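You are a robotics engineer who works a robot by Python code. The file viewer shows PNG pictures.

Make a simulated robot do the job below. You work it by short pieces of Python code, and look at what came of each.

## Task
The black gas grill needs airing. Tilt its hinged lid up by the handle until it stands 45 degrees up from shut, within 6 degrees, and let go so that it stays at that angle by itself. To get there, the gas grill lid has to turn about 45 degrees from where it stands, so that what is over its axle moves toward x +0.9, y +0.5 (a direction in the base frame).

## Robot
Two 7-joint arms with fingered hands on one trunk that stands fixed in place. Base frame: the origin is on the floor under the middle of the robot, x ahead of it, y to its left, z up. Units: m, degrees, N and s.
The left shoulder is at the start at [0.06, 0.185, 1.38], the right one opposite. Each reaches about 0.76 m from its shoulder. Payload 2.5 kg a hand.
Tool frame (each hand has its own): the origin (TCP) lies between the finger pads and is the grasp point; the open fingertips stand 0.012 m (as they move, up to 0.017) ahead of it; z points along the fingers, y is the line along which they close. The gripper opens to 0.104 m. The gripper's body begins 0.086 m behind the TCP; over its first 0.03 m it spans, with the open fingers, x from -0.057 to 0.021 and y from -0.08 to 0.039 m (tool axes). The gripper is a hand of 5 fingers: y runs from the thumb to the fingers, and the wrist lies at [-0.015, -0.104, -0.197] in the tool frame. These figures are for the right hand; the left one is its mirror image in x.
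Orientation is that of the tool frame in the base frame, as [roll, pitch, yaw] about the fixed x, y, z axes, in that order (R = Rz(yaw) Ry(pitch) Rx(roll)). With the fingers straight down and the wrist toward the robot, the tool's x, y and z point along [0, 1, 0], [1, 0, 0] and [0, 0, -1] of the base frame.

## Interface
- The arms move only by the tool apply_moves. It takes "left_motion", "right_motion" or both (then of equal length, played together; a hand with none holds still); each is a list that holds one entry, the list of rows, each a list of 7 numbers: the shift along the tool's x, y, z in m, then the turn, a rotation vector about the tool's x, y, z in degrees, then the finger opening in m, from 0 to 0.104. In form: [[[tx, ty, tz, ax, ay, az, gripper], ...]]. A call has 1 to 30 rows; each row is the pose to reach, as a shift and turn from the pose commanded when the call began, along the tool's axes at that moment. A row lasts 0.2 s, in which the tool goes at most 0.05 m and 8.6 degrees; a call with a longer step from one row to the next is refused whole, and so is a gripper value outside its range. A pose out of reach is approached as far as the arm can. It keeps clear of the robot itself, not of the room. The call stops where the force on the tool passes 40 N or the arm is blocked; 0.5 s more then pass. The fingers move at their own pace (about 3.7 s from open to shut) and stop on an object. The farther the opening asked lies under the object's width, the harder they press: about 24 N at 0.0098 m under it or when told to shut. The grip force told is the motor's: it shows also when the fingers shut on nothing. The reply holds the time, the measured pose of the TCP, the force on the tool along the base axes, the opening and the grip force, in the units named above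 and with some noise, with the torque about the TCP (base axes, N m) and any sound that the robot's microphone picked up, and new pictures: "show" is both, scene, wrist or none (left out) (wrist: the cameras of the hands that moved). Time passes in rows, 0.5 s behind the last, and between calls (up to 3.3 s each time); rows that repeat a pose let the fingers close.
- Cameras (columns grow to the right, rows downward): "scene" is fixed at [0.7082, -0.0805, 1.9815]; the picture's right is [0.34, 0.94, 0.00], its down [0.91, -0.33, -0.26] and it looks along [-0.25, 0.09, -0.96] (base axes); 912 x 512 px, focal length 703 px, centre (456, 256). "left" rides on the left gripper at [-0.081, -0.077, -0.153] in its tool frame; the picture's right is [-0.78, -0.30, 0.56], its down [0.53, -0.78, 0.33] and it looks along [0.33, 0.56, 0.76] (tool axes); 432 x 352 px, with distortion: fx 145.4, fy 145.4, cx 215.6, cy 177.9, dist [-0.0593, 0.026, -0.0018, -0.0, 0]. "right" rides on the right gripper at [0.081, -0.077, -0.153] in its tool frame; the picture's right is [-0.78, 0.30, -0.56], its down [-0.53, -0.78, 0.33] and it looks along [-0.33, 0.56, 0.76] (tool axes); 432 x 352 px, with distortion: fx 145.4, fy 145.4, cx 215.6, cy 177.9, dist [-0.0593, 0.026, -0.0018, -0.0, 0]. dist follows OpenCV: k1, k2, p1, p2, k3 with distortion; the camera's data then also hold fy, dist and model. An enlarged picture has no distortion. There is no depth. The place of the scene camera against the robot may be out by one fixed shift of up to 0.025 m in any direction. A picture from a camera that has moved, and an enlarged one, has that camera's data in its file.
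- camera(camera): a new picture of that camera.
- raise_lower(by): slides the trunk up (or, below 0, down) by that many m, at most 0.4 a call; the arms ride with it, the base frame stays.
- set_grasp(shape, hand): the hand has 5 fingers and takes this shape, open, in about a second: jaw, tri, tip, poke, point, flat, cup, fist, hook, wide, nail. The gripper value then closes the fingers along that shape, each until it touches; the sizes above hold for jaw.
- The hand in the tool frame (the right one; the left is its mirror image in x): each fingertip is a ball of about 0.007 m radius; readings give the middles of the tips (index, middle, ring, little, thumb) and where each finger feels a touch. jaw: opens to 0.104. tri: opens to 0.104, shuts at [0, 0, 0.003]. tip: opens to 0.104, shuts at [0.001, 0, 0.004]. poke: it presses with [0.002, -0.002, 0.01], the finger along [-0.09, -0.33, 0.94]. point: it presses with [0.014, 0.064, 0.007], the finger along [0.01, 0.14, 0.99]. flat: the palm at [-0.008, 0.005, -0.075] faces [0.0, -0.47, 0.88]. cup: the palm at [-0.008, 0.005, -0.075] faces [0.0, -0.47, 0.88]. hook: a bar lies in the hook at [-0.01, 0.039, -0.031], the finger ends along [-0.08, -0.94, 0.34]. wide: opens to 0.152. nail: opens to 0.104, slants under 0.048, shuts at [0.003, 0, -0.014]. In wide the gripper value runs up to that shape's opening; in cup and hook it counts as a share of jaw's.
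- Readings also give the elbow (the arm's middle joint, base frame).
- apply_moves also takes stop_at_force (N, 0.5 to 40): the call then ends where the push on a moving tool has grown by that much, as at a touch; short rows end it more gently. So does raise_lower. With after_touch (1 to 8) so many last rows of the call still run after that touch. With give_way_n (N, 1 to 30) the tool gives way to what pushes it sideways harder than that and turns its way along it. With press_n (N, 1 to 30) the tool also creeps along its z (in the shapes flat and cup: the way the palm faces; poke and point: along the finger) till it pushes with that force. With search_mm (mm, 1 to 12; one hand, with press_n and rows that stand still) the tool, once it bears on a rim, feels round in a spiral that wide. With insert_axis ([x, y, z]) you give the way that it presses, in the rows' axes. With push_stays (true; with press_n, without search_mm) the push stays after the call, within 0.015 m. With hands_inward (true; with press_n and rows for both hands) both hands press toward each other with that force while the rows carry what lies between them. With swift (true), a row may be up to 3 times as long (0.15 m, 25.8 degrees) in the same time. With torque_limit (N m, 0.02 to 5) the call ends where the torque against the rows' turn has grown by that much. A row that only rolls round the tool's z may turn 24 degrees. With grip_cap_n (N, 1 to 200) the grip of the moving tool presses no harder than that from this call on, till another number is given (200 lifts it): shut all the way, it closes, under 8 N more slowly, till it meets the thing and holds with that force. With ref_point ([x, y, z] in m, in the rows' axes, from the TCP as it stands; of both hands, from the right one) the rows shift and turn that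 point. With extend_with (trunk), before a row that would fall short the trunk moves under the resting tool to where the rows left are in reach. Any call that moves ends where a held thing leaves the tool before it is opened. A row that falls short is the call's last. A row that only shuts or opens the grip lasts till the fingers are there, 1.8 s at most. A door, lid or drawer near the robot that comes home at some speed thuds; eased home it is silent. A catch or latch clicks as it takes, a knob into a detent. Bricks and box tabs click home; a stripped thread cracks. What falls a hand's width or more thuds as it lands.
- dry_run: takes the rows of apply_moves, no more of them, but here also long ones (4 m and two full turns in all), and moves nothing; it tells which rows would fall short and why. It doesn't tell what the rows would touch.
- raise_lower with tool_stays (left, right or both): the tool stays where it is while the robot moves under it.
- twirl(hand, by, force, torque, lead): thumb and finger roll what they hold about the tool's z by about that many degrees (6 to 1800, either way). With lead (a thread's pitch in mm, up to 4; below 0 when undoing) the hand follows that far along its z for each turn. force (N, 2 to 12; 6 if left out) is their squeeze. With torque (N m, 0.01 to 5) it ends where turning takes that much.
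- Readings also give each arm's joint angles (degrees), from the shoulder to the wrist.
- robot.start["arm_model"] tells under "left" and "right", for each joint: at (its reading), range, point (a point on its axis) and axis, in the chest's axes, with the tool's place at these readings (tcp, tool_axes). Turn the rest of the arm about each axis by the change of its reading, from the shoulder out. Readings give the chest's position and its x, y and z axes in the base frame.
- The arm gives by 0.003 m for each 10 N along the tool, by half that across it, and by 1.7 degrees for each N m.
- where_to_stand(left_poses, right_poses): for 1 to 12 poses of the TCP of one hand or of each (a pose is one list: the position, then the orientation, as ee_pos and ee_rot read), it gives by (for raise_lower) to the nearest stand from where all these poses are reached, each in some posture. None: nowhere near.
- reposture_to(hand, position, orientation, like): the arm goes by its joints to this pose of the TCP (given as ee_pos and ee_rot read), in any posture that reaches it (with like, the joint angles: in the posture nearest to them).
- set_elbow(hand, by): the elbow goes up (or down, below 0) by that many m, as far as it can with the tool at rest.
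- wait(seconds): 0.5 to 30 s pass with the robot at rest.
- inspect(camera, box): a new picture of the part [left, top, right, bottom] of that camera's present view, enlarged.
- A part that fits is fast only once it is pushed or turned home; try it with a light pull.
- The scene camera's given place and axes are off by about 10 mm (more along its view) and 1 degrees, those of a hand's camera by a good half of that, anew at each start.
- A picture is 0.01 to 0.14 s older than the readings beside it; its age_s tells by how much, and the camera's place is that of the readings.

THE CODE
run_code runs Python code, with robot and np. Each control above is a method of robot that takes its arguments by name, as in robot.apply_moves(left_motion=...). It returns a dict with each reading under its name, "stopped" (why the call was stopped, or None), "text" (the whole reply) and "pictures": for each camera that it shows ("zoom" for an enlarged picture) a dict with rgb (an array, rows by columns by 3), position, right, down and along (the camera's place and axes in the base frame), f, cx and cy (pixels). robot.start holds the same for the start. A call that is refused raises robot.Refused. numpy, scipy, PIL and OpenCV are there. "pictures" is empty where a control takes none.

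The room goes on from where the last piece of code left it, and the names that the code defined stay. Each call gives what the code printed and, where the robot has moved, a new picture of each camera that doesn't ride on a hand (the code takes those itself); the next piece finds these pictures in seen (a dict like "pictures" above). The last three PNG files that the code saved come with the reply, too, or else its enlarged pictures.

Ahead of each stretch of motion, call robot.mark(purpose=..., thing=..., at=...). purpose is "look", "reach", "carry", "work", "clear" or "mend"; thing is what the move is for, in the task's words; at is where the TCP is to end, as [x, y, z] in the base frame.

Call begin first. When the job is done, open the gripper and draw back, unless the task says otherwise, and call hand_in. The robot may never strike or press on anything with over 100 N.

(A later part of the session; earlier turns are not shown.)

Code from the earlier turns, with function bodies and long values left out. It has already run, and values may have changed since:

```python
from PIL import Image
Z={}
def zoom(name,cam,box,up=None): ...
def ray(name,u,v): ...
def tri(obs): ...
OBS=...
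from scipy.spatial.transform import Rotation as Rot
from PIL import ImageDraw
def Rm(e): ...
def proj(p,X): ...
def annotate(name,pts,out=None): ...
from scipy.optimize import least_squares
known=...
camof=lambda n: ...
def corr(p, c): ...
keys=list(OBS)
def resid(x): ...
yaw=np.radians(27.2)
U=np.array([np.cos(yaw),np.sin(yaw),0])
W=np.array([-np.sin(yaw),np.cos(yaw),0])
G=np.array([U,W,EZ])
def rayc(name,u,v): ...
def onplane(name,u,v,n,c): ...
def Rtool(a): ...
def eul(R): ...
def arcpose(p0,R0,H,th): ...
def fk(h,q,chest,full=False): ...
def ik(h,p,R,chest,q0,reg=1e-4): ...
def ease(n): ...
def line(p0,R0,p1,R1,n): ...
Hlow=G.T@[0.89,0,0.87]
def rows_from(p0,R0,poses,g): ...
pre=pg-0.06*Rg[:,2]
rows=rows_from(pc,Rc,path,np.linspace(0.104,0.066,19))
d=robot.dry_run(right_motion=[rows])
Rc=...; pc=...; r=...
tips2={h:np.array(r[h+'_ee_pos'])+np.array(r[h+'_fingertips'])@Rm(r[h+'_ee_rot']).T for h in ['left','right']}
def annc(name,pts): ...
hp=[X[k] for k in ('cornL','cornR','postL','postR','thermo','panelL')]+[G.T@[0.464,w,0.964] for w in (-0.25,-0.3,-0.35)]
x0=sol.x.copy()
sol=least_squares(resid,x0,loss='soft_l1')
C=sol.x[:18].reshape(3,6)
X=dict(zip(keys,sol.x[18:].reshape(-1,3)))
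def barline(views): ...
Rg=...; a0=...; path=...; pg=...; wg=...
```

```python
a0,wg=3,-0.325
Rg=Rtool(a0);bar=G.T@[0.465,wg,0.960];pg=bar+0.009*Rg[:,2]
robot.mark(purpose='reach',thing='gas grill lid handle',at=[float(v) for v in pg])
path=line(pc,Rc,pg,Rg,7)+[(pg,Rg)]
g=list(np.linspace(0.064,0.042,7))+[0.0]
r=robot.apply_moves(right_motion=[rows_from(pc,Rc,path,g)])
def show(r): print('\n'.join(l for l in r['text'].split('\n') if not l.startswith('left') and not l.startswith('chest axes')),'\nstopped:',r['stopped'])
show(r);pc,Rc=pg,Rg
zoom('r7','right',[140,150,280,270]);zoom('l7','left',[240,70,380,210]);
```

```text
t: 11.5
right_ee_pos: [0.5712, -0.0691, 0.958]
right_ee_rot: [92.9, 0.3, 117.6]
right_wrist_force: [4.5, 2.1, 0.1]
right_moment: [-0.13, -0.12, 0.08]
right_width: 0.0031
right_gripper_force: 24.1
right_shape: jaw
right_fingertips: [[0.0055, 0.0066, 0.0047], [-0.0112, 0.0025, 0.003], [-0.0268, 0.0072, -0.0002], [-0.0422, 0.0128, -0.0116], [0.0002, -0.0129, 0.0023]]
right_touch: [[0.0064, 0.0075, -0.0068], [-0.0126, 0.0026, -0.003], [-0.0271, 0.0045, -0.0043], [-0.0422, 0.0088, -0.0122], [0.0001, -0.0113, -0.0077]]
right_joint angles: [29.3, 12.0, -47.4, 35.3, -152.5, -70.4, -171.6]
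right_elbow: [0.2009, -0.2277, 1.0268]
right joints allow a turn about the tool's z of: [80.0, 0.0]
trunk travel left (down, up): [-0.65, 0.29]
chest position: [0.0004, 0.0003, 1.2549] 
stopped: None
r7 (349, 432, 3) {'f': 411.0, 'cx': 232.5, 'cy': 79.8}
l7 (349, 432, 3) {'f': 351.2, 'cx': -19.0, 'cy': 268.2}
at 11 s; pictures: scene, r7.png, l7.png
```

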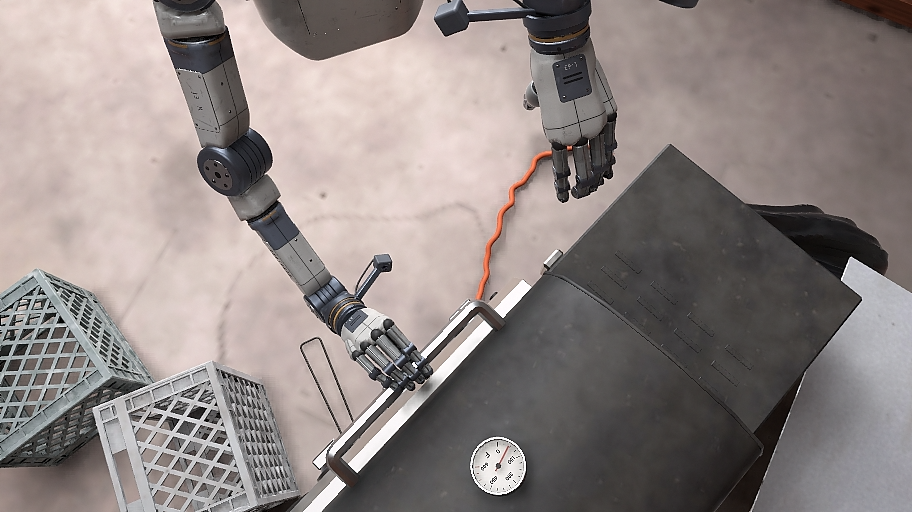

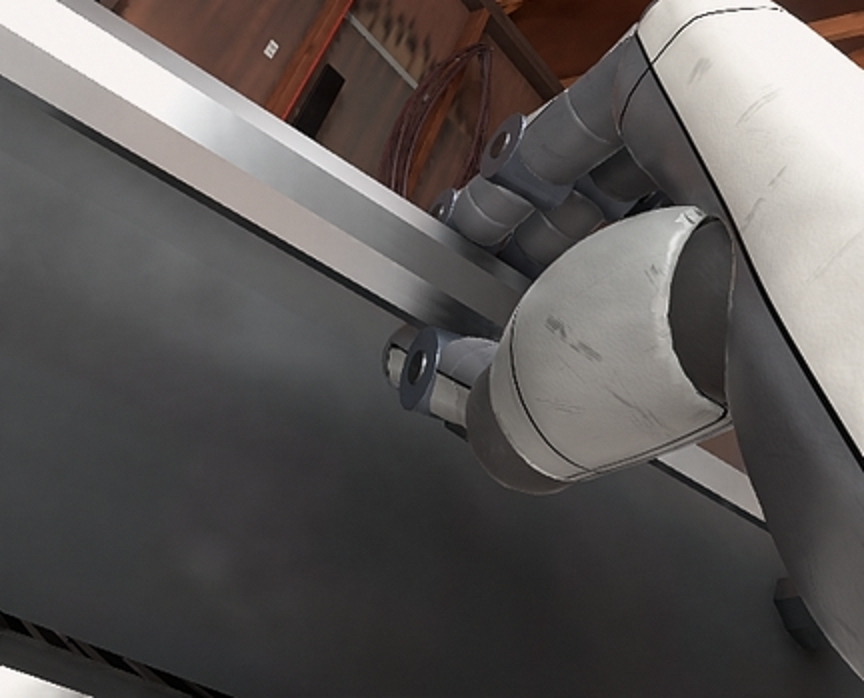

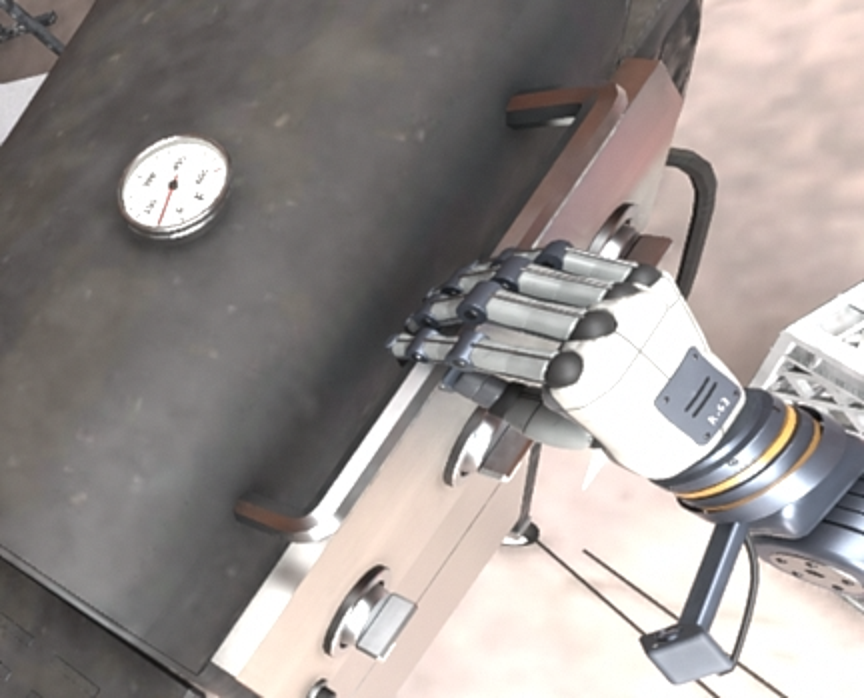

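```python
r_g=r
H1=G.T@[0.885,0,0.895]
ths=np.cumsum([0.3,0.6,0.9]+[1.2]*10+[0.8,0.4])
path=[arcpose(pg,Rg,H1,t) for t in ths]
robot.mark(purpose='work',thing='gas grill lid',at=[float(v) for v in path[-1][0]])
r=robot.apply_moves(right_motion=[rows_from(pc,Rc,path,0.0)],give_way_n=8)
show(r);print(ths[-1],G@path[-1][0],G@np.array(r['right_ee_pos']),G@np.array(r['right_wrist_force']))
r_1=r
zoom('s8','scene',[400,230,900,512]);zoom('l8','left',[180,30,370,210]);zoom('r8','right',[0,100,330,352]);
```

```text
t: 14.8
right_ee_pos: [0.5988, -0.0553, 1.0576]
right_ee_rot: [108.2, -0.3, 117.3]
right_wrist_force: [-1.9, 1.1, -18.0]
right_moment: [0.03, -0.12, 0.12]
right_width: 0.0027
right_gripper_force: 24.4
right_shape: jaw
right_fingertips: [[0.0051, 0.0014, 0.0029], [-0.0107, 0.0001, 0.002], [-0.0266, 0.004, -0.0012], [-0.0429, 0.0097, -0.0129], [0.0014, -0.0173, 0.0028]]
right_touch: [[0.0048, 0.0034, -0.0071], [-0.0103, -0.0005, -0.0045], [-0.0267, 0.0014, -0.0058], [-0.0427, 0.0046, -0.0125], [-0.0006, -0.0159, -0.0088]]
right_joint angles: [21.8, 21.2, -30.5, 83.6, -157.5, -15.9, -173.3]
right_elbow: [0.1723, -0.2716, 1.0267]
right joints allow a turn about the tool's z of: [30.0, -20.0]
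trunk travel left (down, up): [-0.65, 0.29]
chest position: [0.0011, -0.0004, 1.2549] 
stopped: None
14.999999999999998 [ 0.5047 -0.325   1.0637] [ 0.5073 -0.3229  1.0576] [ -1.1871   1.8468 -18.    ]
s8 (512, 912, 3) {'f': 1277.0, 'cx': 103.8, 'cy': 47.2}
l8 (349, 432, 3) {'f': 273.5, 'cx': 100.1, 'cy': 286.2}
r8 (349, 432, 3) {'f': 188.3, 'cx': 278.9, 'cy': 109.8}
at 15 s; pictures: scene, s8.png, l8.png, r8.png
```

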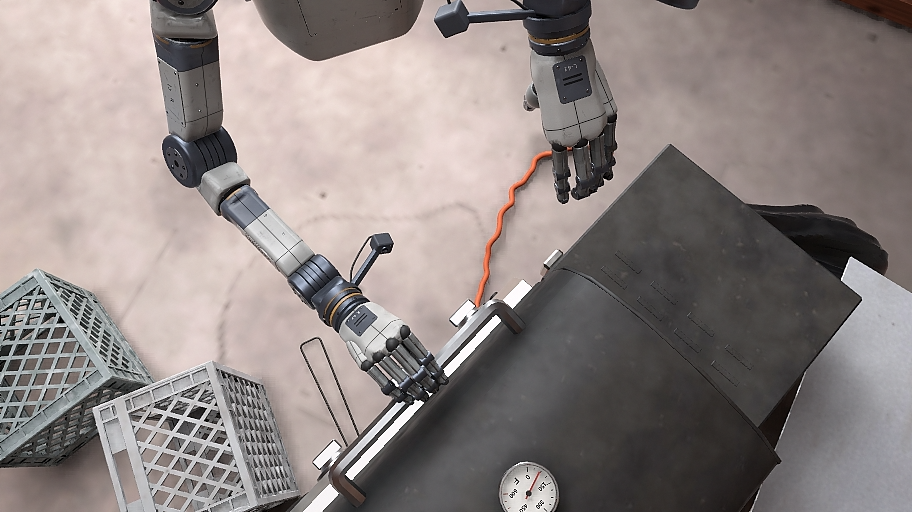

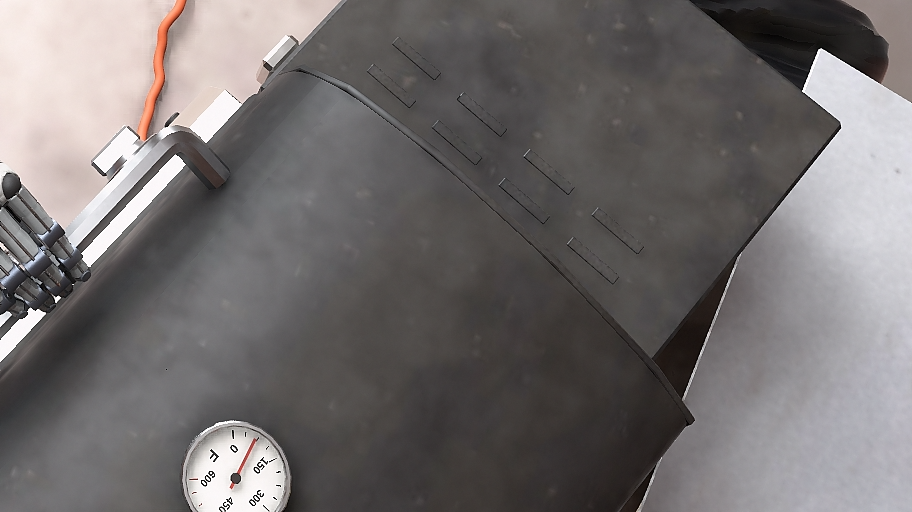

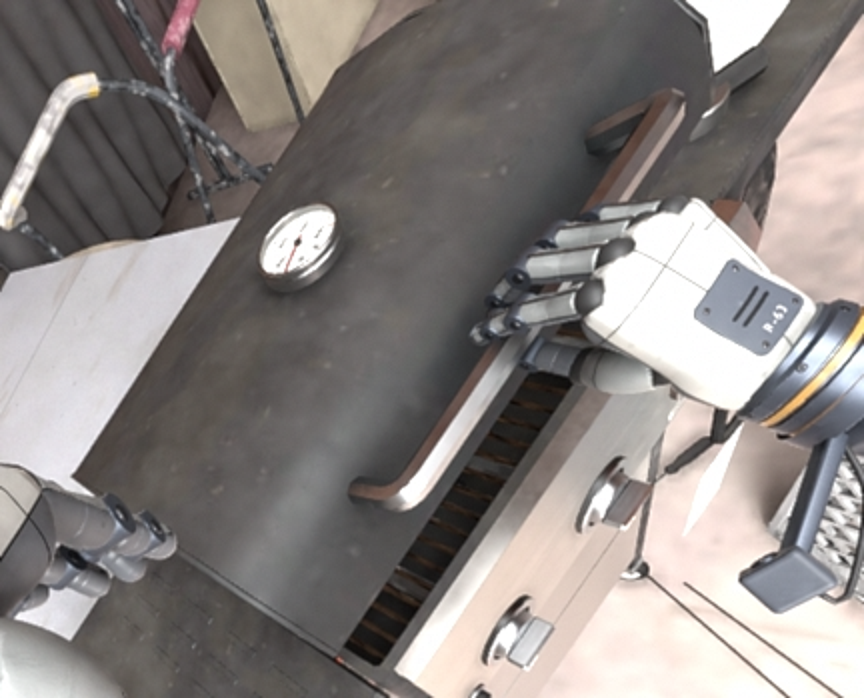

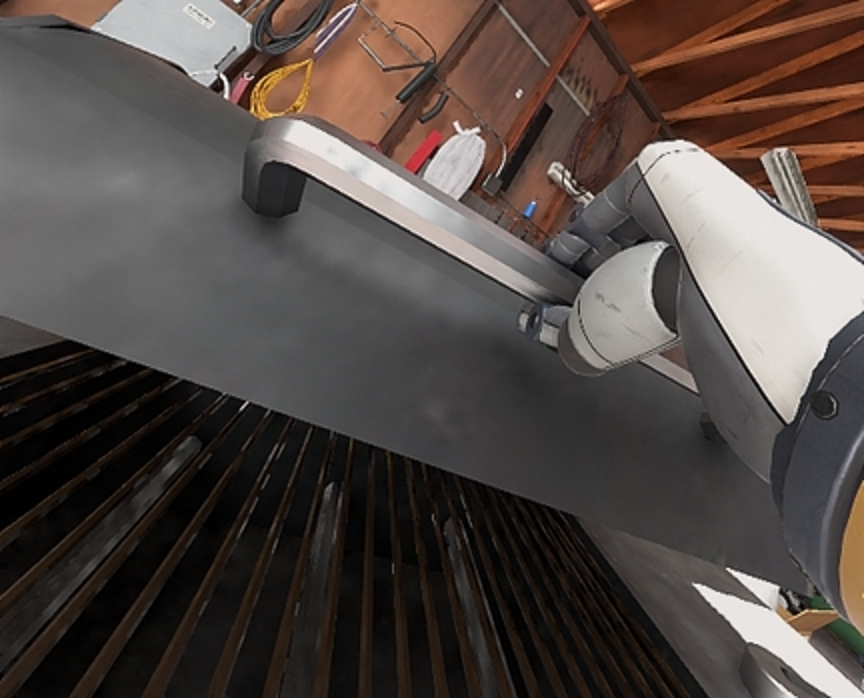

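```python
OBS['backL']=[('s2',632,392),('r4',482,160)]
LID={1:{'thermo':[('s8',236,478),('l8',298,241)],'backL':[('s8',693,420),('l8',75,479)],'postL':[('s8',220,181),('l8',355,490),('r8',272,198)],'postR':[('l8',592,140)],'cornL':[('s8',172,135),('l8',400,500)]}}
def barof(r,yz): return np.array(r['right_ee_pos'])+Rm(r['right_ee_rot'])@np.array([0,*yz])
BAR={0:barof(r_g,(-0.002,-0.012)),1:barof(r_1,(-0.0065,-0.013))}
nb=18+3*len(keys)
def resid2(x):
    r=list(resid(x[:nb]));C=x[:18].reshape(3,6);X=dict(zip(keys,x[18:nb].reshape(-1,3)))
    H=G.T@[x[nb],-0.346,x[nb+1]];yw=yaw+x[nb+2];ax=np.array([-np.sin(yw),np.cos(yw),0])
    r.append((X['postL']-X['postR'])@np.array([np.cos(yw),np.sin(yw),0])/0.002)
    for i,(s,obs) in enumerate(LID.items()):
        Q=Rot.from_rotvec(ax*x[nb+3+i]).as_matrix()
        for k,o in obs.items():
            for n,u,v in o:
                p=corr(Z[n],C[camof(n)]);sg=0.0012 if k=='thermo' else 0.003
                if n[0]=='r': sg=0.015
                r+=list((proj(p,H+Q@(X[k]-H))-[u,v])/(p['f']*p.get('up',1))/sg)
        if s in BAR: r+=list((G@(H+Q@(BAR[0]-H)-BAR[s]))[[0,2]]/0.002)
    return np.array(r)
def fit2(x0):
    global C,X,Hf,sol2
    sol2=least_squares(resid2,x0,loss='soft_l1');x=sol2.x
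    sd=np.sqrt(np.diag(np.linalg.inv(sol2.jac.T@sol2.jac)))
    C=x[:18].reshape(3,6);X=dict(zip(keys,x[18:nb].reshape(-1,3)));Hf=G.T@[x[nb],-0.346,x[nb+1]]
    print('cost',sol2.cost,'hinge',x[nb:nb+2],sd[nb:nb+2],'yaw,angles',np.degrees(x[nb+2:]),np.degrees(sd[nb+2:]))
    print(sol2.fun[len(sol.fun):].round(1))
fit2(np.r_[sol.x,0.885,0.88,0,np.radians(14)])
for k in ['thermo','postL','cornL','backL']: print(k,G@X[k])
print(G@BAR[0],G@BAR[1])
```

```text
cost 33.50262840233521 hinge [0.9058 0.8724] [0.0117 0.0066] yaw,angles [-0.3714 13.0671] [0.4348 0.4562]
[-0.  -0.3  0.2 -1.8 -0.1 -0.1  0.3  0.5 -0.1  0.3 -0.1  1.3  0.4 -0.1 -0.   0.4  0.2  0.7 -0.4  3.3 -1.4  1.  -0.6]
thermo [ 0.6364 -0.3481  1.0361]
postL [ 0.5141 -0.1966  0.9472]
cornL [ 0.4634 -0.1982  0.9585]
backL [ 0.8848 -0.0863  0.9902]
[ 0.4644 -0.3226  0.9566] [ 0.4929 -0.3229  1.0555]
at 15 s; pictures: none, as the robot has not moved
```

```python
H2=G.T@[0.90,0,0.872]
pm=np.array(r['right_ee_pos']);Rmm=Rm(r['right_ee_rot'])
# commanded pose lies a little above the measured one under the load
pcmd=pm+np.array([0,0,0.003]);Rcmd=Rmm
def ang(p,H): 
    d=G@(p-H);return np.degrees(np.arctan2(d[2],-d[0]))
print(ang(BAR[1],H2)-ang(BAR[0],H2))
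def arc2(total,lag,roll=0):
    st=np.array([0.3,0.7]+[1.0]*19+[0.75,0.5,0.25]);ths=np.cumsum(st)/st.sum()*total
    out=[]
    for t in ths:
        p,R=arcpose(pcmd,Rcmd,H2,t);b=p+R@[0,-0.0065,-0.013]
        out.append(arcpose(p,R,b,-lag*t/total))
    return out
for total,lag in ((32,0),(32,4),(35,0),(35,4),(35,8)):
    path=arc2(total,lag)
    pe,Re=path[-1]
    d=robot.dry_run(right_motion=[rows_from(pcmd,Rcmd,path+[(pe-Re[:,2]*s,Re) for s in (0.02,0.04,0.06)],0.0)])
    print(total,lag,G@pe,d['text'].split('\n')[0])
```

```text
13.271871341781829
32 0 [ 0.6669 -0.3229  1.24  ] every row is in reach
32 4 [ 0.6673 -0.3229  1.241 ] every row is in reach
35 0 [ 0.6865 -0.3229  1.2517] right hand would fall short: row 21, 22, 23, 24, 25, 26, 27 (row 21: joint 7 at its end (1 is at the shoulder); short by 0.006 m and 1.0 degrees; another posture of the arm reaches the last pose; with extend_with the robot looks for a place from which the rows are in reach)
35 4 [ 0.6869 -0.3229  1.2527] right hand would fall short: row 22, 23, 24, 25, 26 (row 22: joint 7 at its end (1 is at the shoulder); short by 0.008 m and 1.0 degrees; another posture of the arm reaches the last pose; with extend_with the robot looks for a place from which the rows are in reach)
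35 8 [ 0.6873 -0.3229  1.2536] right hand would fall short: row 23, 24 (row 23: joint 7 at its end (1 is at the shoulder); short by 0.007 m and 1.0 degrees; another posture of the arm reaches the last pose; with extend_with the robot looks for a place from which the rows are in reach)
at 15 s; pictures: scene
```

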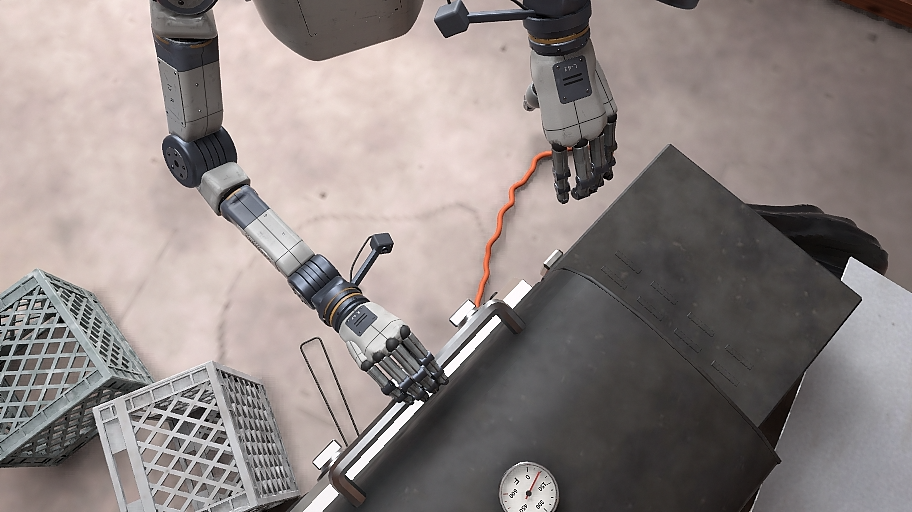

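```python
path=arc2(31.8,4)
robot.mark(purpose='work',thing='gas grill lid',at=[float(v) for v in path[-1][0]])
r=robot.apply_moves(right_motion=[rows_from(pcmd,Rcmd,path,0.0)],give_way_n=10)
show(r);print(G@path[-1][0],G@np.array(r['right_ee_pos']),G@np.array(r['right_wrist_force']))
r_2=r
print(ang(barof(r,(-0.0055,-0.013)),H2)-ang(BAR[0],H2))
zoom('s9','scene',[400,230,900,512]);zoom('l9','left',[130,10,370,210]);zoom('r9','right',[0,100,330,352]);
```

```text
t: 20.0
right_ee_pos: [0.7404, 0.0169, 1.2385]
right_ee_rot: [136.1, -0.4, 117.4]
right_wrist_force: [-2.1, -5.0, -13.6]
right_moment: [0.04, 0.01, 0.15]
right_width: 0.0027
right_gripper_force: 24.2
right_shape: jaw
right_fingertips: [[0.0055, 0.0035, 0.0033], [-0.0115, 0.0012, 0.002], [-0.0272, 0.0055, -0.001], [-0.0444, 0.01, -0.0114], [-0.0003, -0.0158, 0.0024]]
right_touch: [[0.0059, 0.0045, -0.0075], [-0.011, 0.0002, -0.0037], [-0.0273, 0.0013, -0.0053], [-0.0431, 0.0057, -0.0138], [0.0003, -0.0151, -0.0086]]
right_joint angles: [85.2, 7.5, -58.5, 42.7, -122.3, 25.9, -174.3]
right_elbow: [0.3296, -0.2007, 1.2448]
right joints allow a turn about the tool's z of: [0.0, 0.0]
trunk travel left (down, up): [-0.65, 0.29]
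chest position: [0.0014, -0.0009, 1.2555] 
stopped: None
[ 0.666  -0.3229  1.2402] [ 0.6662 -0.3234  1.2385] [ -4.1533  -3.4872 -13.6   ]
45.45833914103399
s9 (512, 912, 3) {'f': 1277.0, 'cx': 103.8, 'cy': 47.2}
l9 (349, 432, 3) {'f': 246.9, 'cx': 154.7, 'cy': 292.3}
r9 (349, 432, 3) {'f': 188.3, 'cx': 278.9, 'cy': 109.8}
at 20 s; pictures: scene, s9.png, l9.png, r9.png
```

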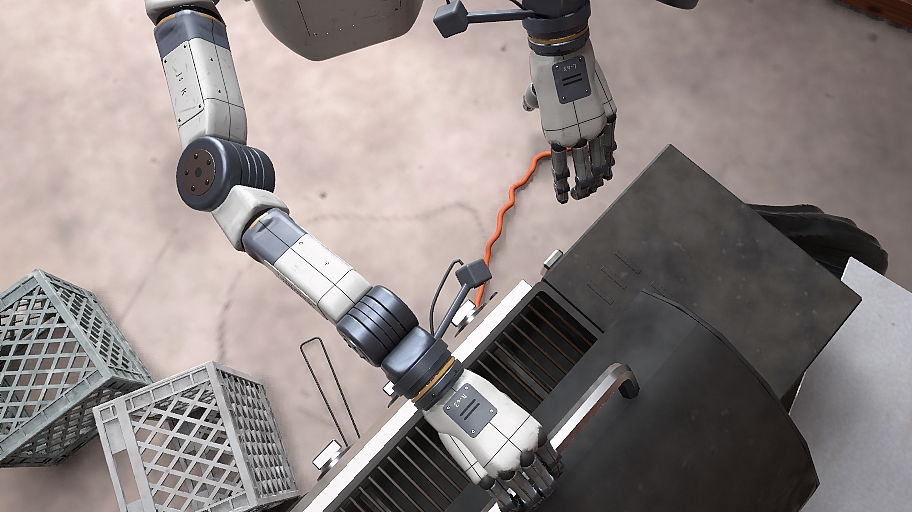

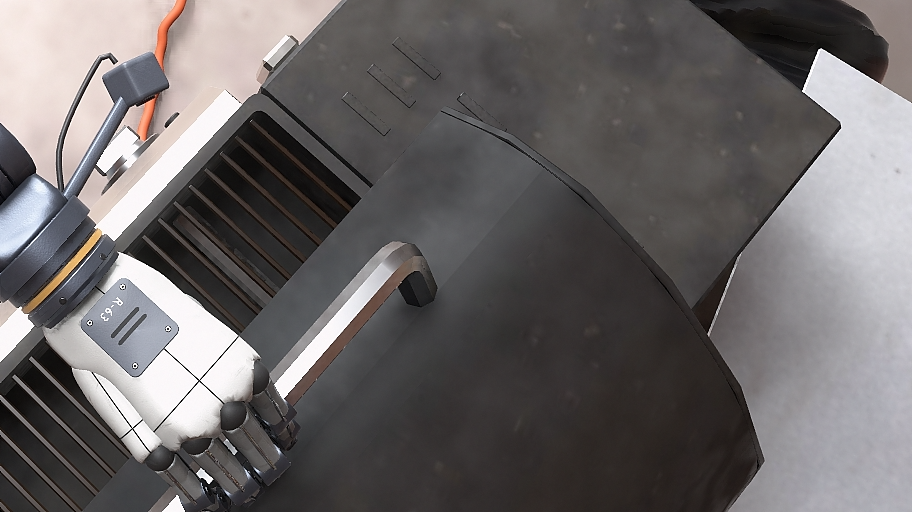

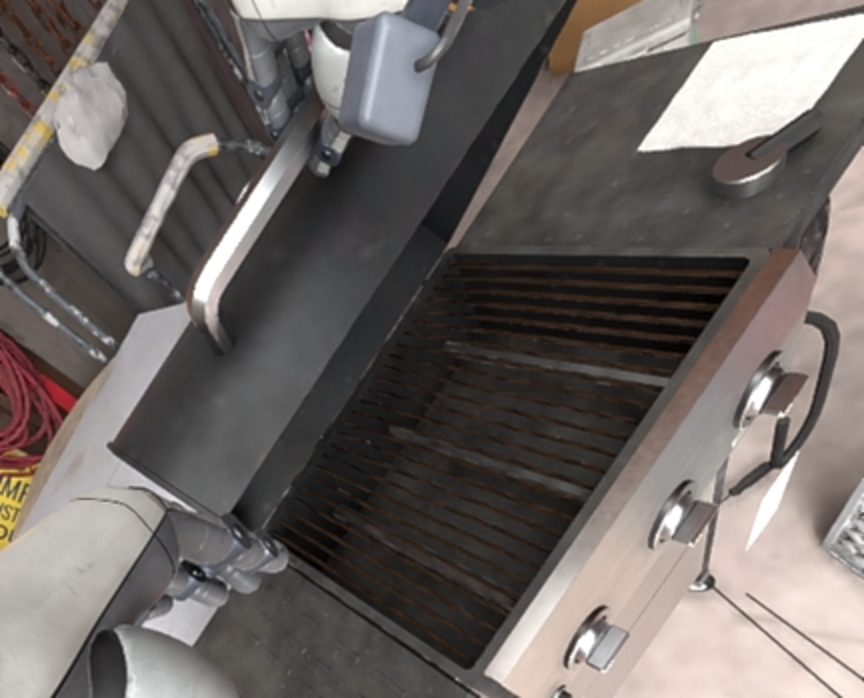

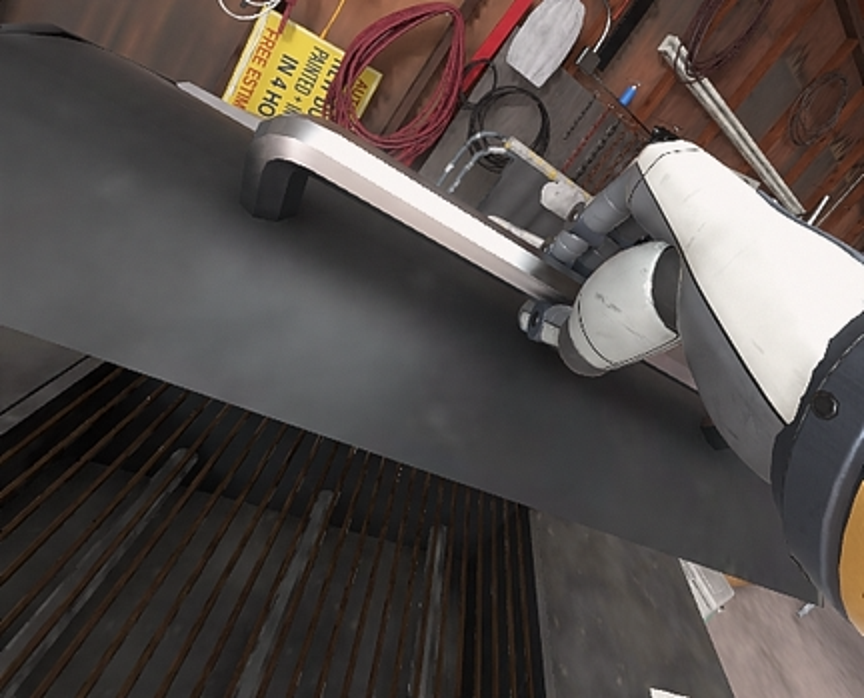

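```python
LID[2]={'backL':[('s9',763,459)],'postL':[('s9',420,291),('l9',222,344),('r9',272,202)],'cornL':[('s9',402,252),('l9',201,300)]}
BAR[2]=barof(r_2,(-0.005,-0.013))
fit2(np.r_[sol2.x,np.radians(45)])
# the lid's front bottom edge, shut and now, from two cameras each
print('edge shut',barline([('r6',(300,525),(300,525)),('l3',(640,500),(640,500))]))
e1=barline([('s9',(350,212),(350,212)),('l9',(330,357),(330,357)),('r9',(300,429),(300,429))]);print('edge now',e1)
hh=(G@Hf)[[0,2]];print(np.degrees(np.arctan2(e1[0][1]-hh[1],hh[0]-e1[0][0])))
pc=np.array(r['right_ee_pos']);Rc=Rm(r['right_ee_rot'])
pend=pc-0.12*Rc[:,2]-0.06*U-0.03*W
back=[(pc-0.12*Rc[:,2]*(1-(1-s)**1.6)+(-0.06*U-0.03*W)*s**2,Rc) for s in ease(10)]
print(robot.dry_run(right_motion=[rows_from(pc,Rc,back,0.06)])['text'],pend)
```

```text
cost 43.4042477373944 hinge [0.9153 0.8683] [0.0084 0.0056] yaw,angles [-0.5116 12.7062 43.7792] [0.3501 0.3426 0.9885]
[-0.5 -0.2  0.  -0.7 -0.6  0.4 -0.1  0.1 -0.1  0.2 -0.2  1.7 -0.1 -0.1  0.1  0.6  0.2  0.4 -0.3  4.3 -1.7  1.  -0.9 -1.7  6.   0.4  0.4 -0.3  0.7
  0.3 -0.5 -1.2  0.3 -0.6  0.4 -1.4 -0.1]
edge shut (array([0.5013, 0.874 ]), array([0., 0.]))
edge now (array([0.6204, 1.1604]), array([-0.0001, -0.0002,  0.0003]))
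44.72006682144231
every row is in reach
right fingertips at the last pose, as now bent (base frame): [[0.627, -0.068, 1.327], [0.632, -0.083, 1.326], [0.64, -0.097, 1.331], [0.644, -0.113, 1.343], [0.617, -0.078, 1.314]] [ 0.6272 -0.076   1.325 ]
at 20 s; pictures: scene
```

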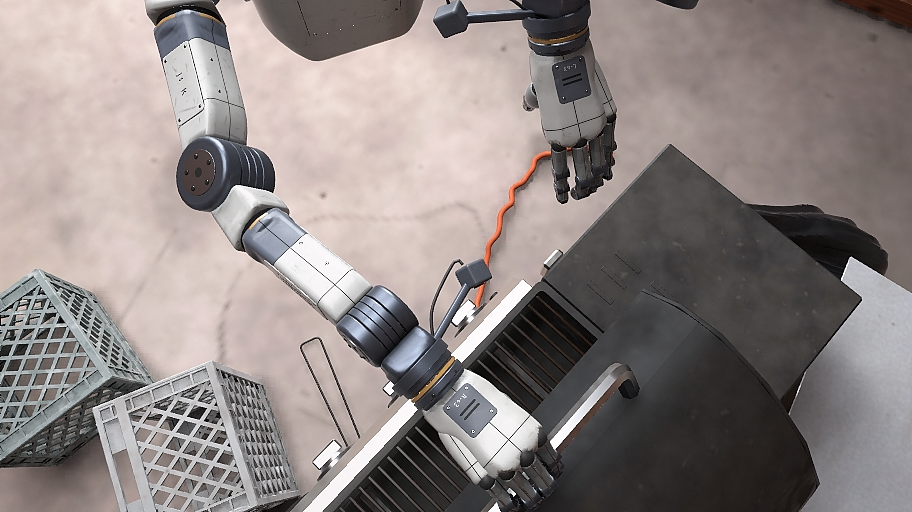

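```python
robot.mark(purpose='clear',thing='gas grill lid handle',at=[float(v) for v in pend])
r=robot.apply_moves(right_motion=[[[0,0,0,0,0,0,0.05]]])
show(r)
zoom('s10','scene',[400,230,900,512]);zoom('r10','right',[0,100,330,352]);
```

```text
t: 21.9
right_ee_pos: [0.7388, 0.0178, 1.2392]
right_ee_rot: [136.1, -0.4, 117.4]
right_wrist_force: [0.7, -0.4, -0.2]
right_mean force: [0.74, -0.93, -3.31]
right_moment: [0.0, -0.05, -0.03]
right_width: 0.0505
right_gripper_force: 0.0
right_shape: jaw
right_fingertips: [[0.0061, 0.0328, 0.0042], [-0.0106, 0.0315, 0.0044], [-0.0281, 0.0334, 0.0002], [-0.0429, 0.0347, -0.0115], [-0.0004, -0.0329, 0.0035]]
right_joint angles: [85.8, 7.8, -60.3, 42.6, -121.3, 25.3, -173.5]
right_elbow: [0.3299, -0.2048, 1.246]
right joints allow a turn about the tool's z of: [0.0, 0.0]
trunk travel left (down, up): [-0.651, 0.289]
chest position: [0.0003, -0.0004, 1.2564] 
stopped: None
s10 (512, 912, 3) {'f': 1277.0, 'cx': 103.8, 'cy': 47.2}
r10 (349, 432, 3) {'f': 188.3, 'cx': 278.9, 'cy': 109.8}
at 22 s; pictures: scene, s10.png, r10.png
```

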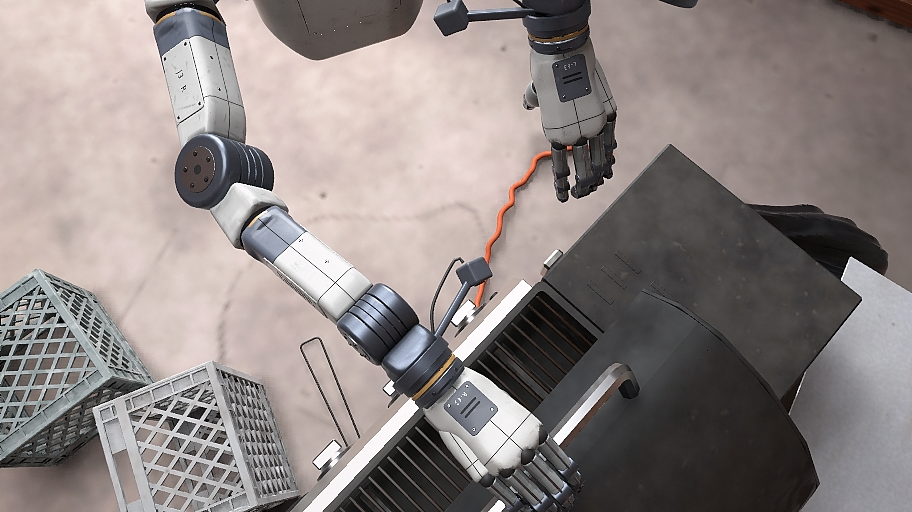

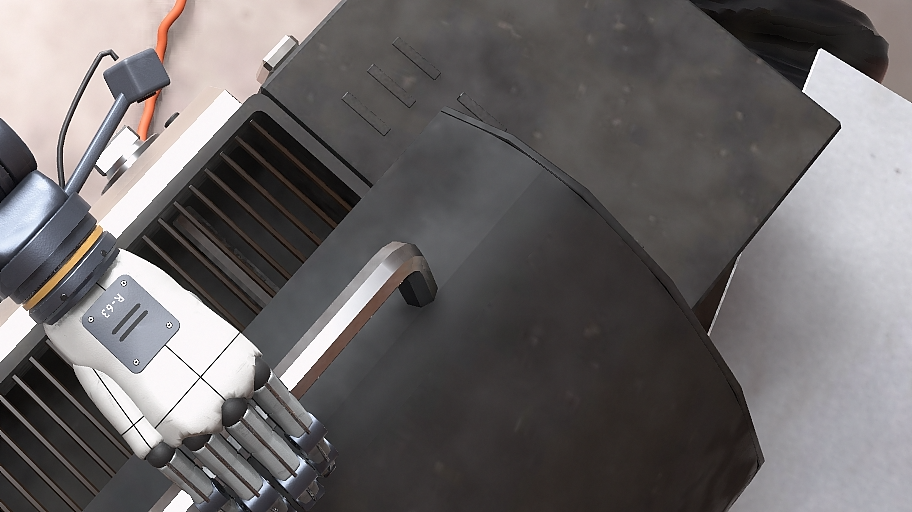

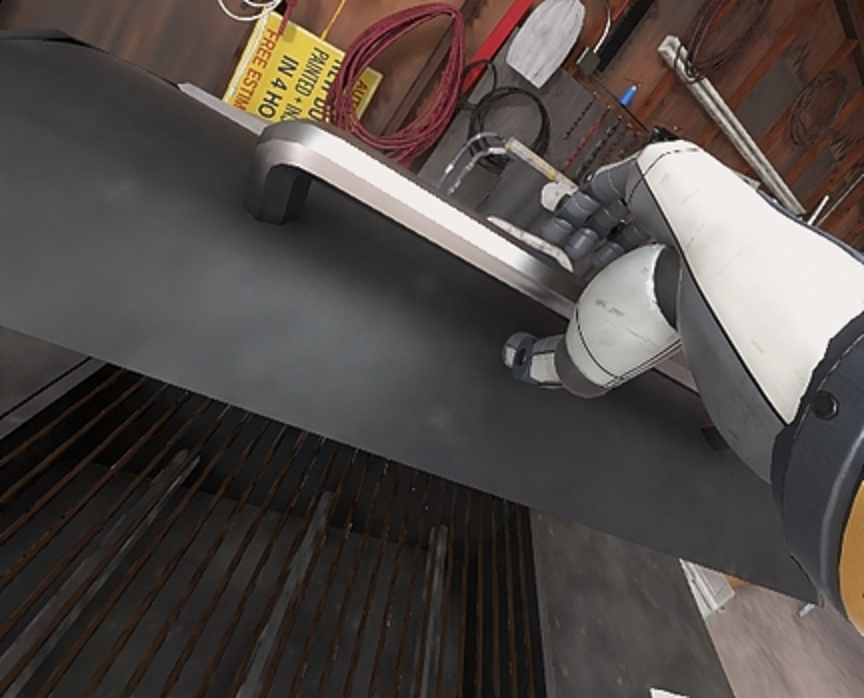

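```python
robot.mark(purpose='clear',thing='gas grill lid handle',at=[float(v) for v in pend])
r=robot.apply_moves(right_motion=[rows_from(pc,Rc,back,np.linspace(0.055,0.104,10))])
show(r)
zoom('s11','scene',[400,230,900,512]);zoom('l11','left',[130,10,370,210]);
```

```text
t: 24.4
right_ee_pos: [0.6257, -0.0735, 1.3258]
right_ee_rot: [135.7, -0.2, 117.4]
right_wrist_force: [0.6, 0.2, -0.6]
right_moment: [0.0, 0.01, 0.02]
right_width: 0.0976
right_gripper_force: 0.0
right_shape: jaw
right_fingertips: [[0.006, 0.056, 0.004], [-0.0107, 0.0595, 0.004], [-0.0283, 0.0602, 0.0005], [-0.043, 0.0538, -0.0169], [0.0, -0.0592, 0.002]]
right_joint angles: [92.5, 40.0, -63.9, 88.3, -122.0, 42.2, -150.5]
right_elbow: [0.2803, -0.3458, 1.276]
right joints allow a turn about the tool's z of: [130.0, -10.0]
trunk travel left (down, up): [-0.651, 0.289]
chest position: [0.0003, -0.0004, 1.256] 
stopped: None
s11 (512, 912, 3) {'f': 1277.0, 'cx': 103.8, 'cy': 47.2}
l11 (349, 432, 3) {'f': 246.9, 'cx': 154.7, 'cy': 292.3}
at 25 s; pictures: scene, s11.png, l11.png
```

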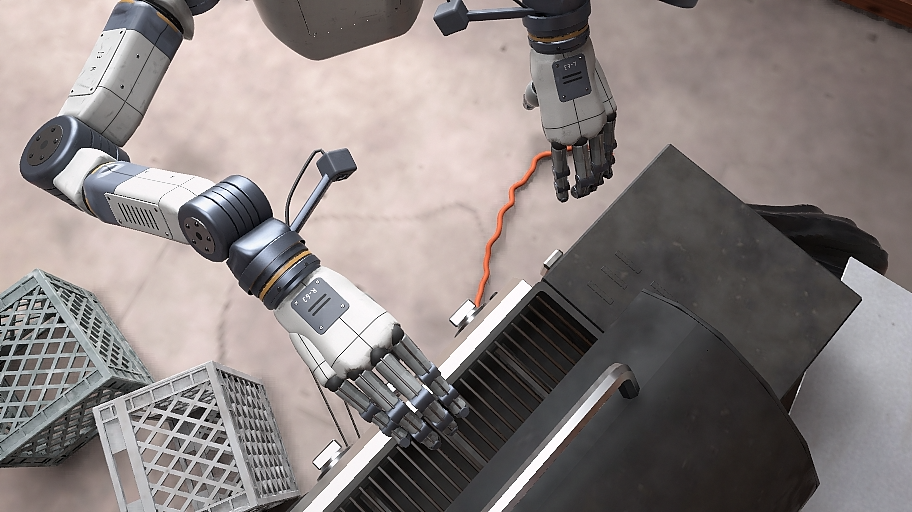

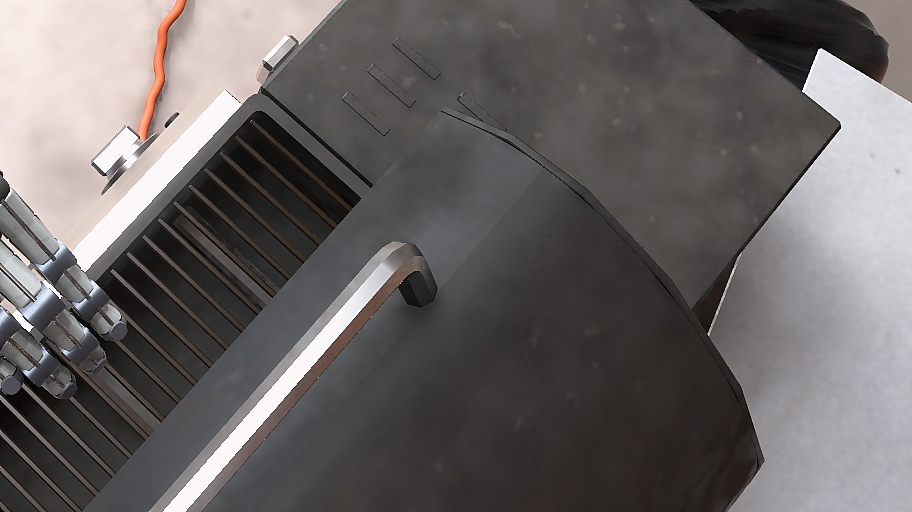

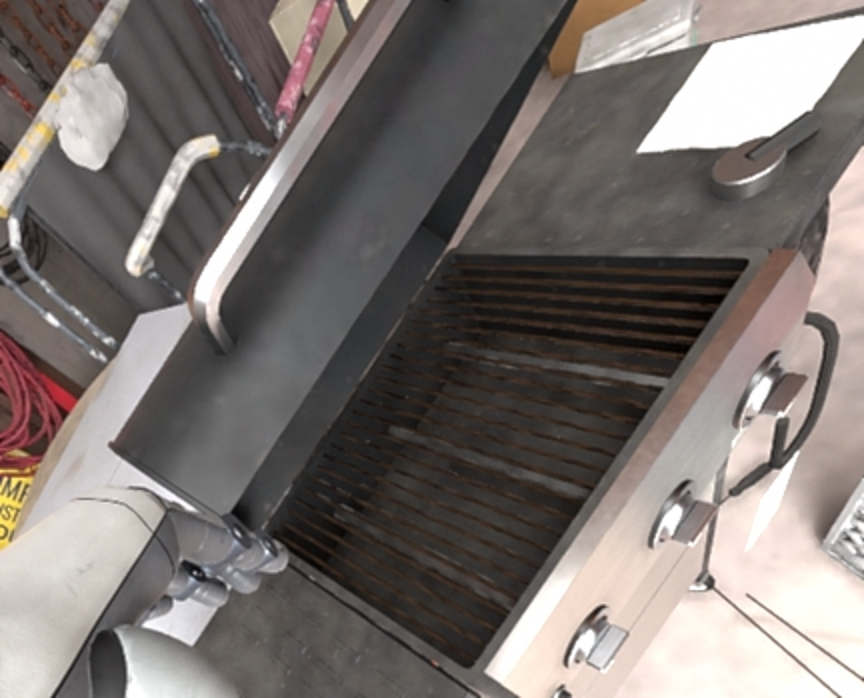

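Request:
hand_in()

```text
Handed in.
```

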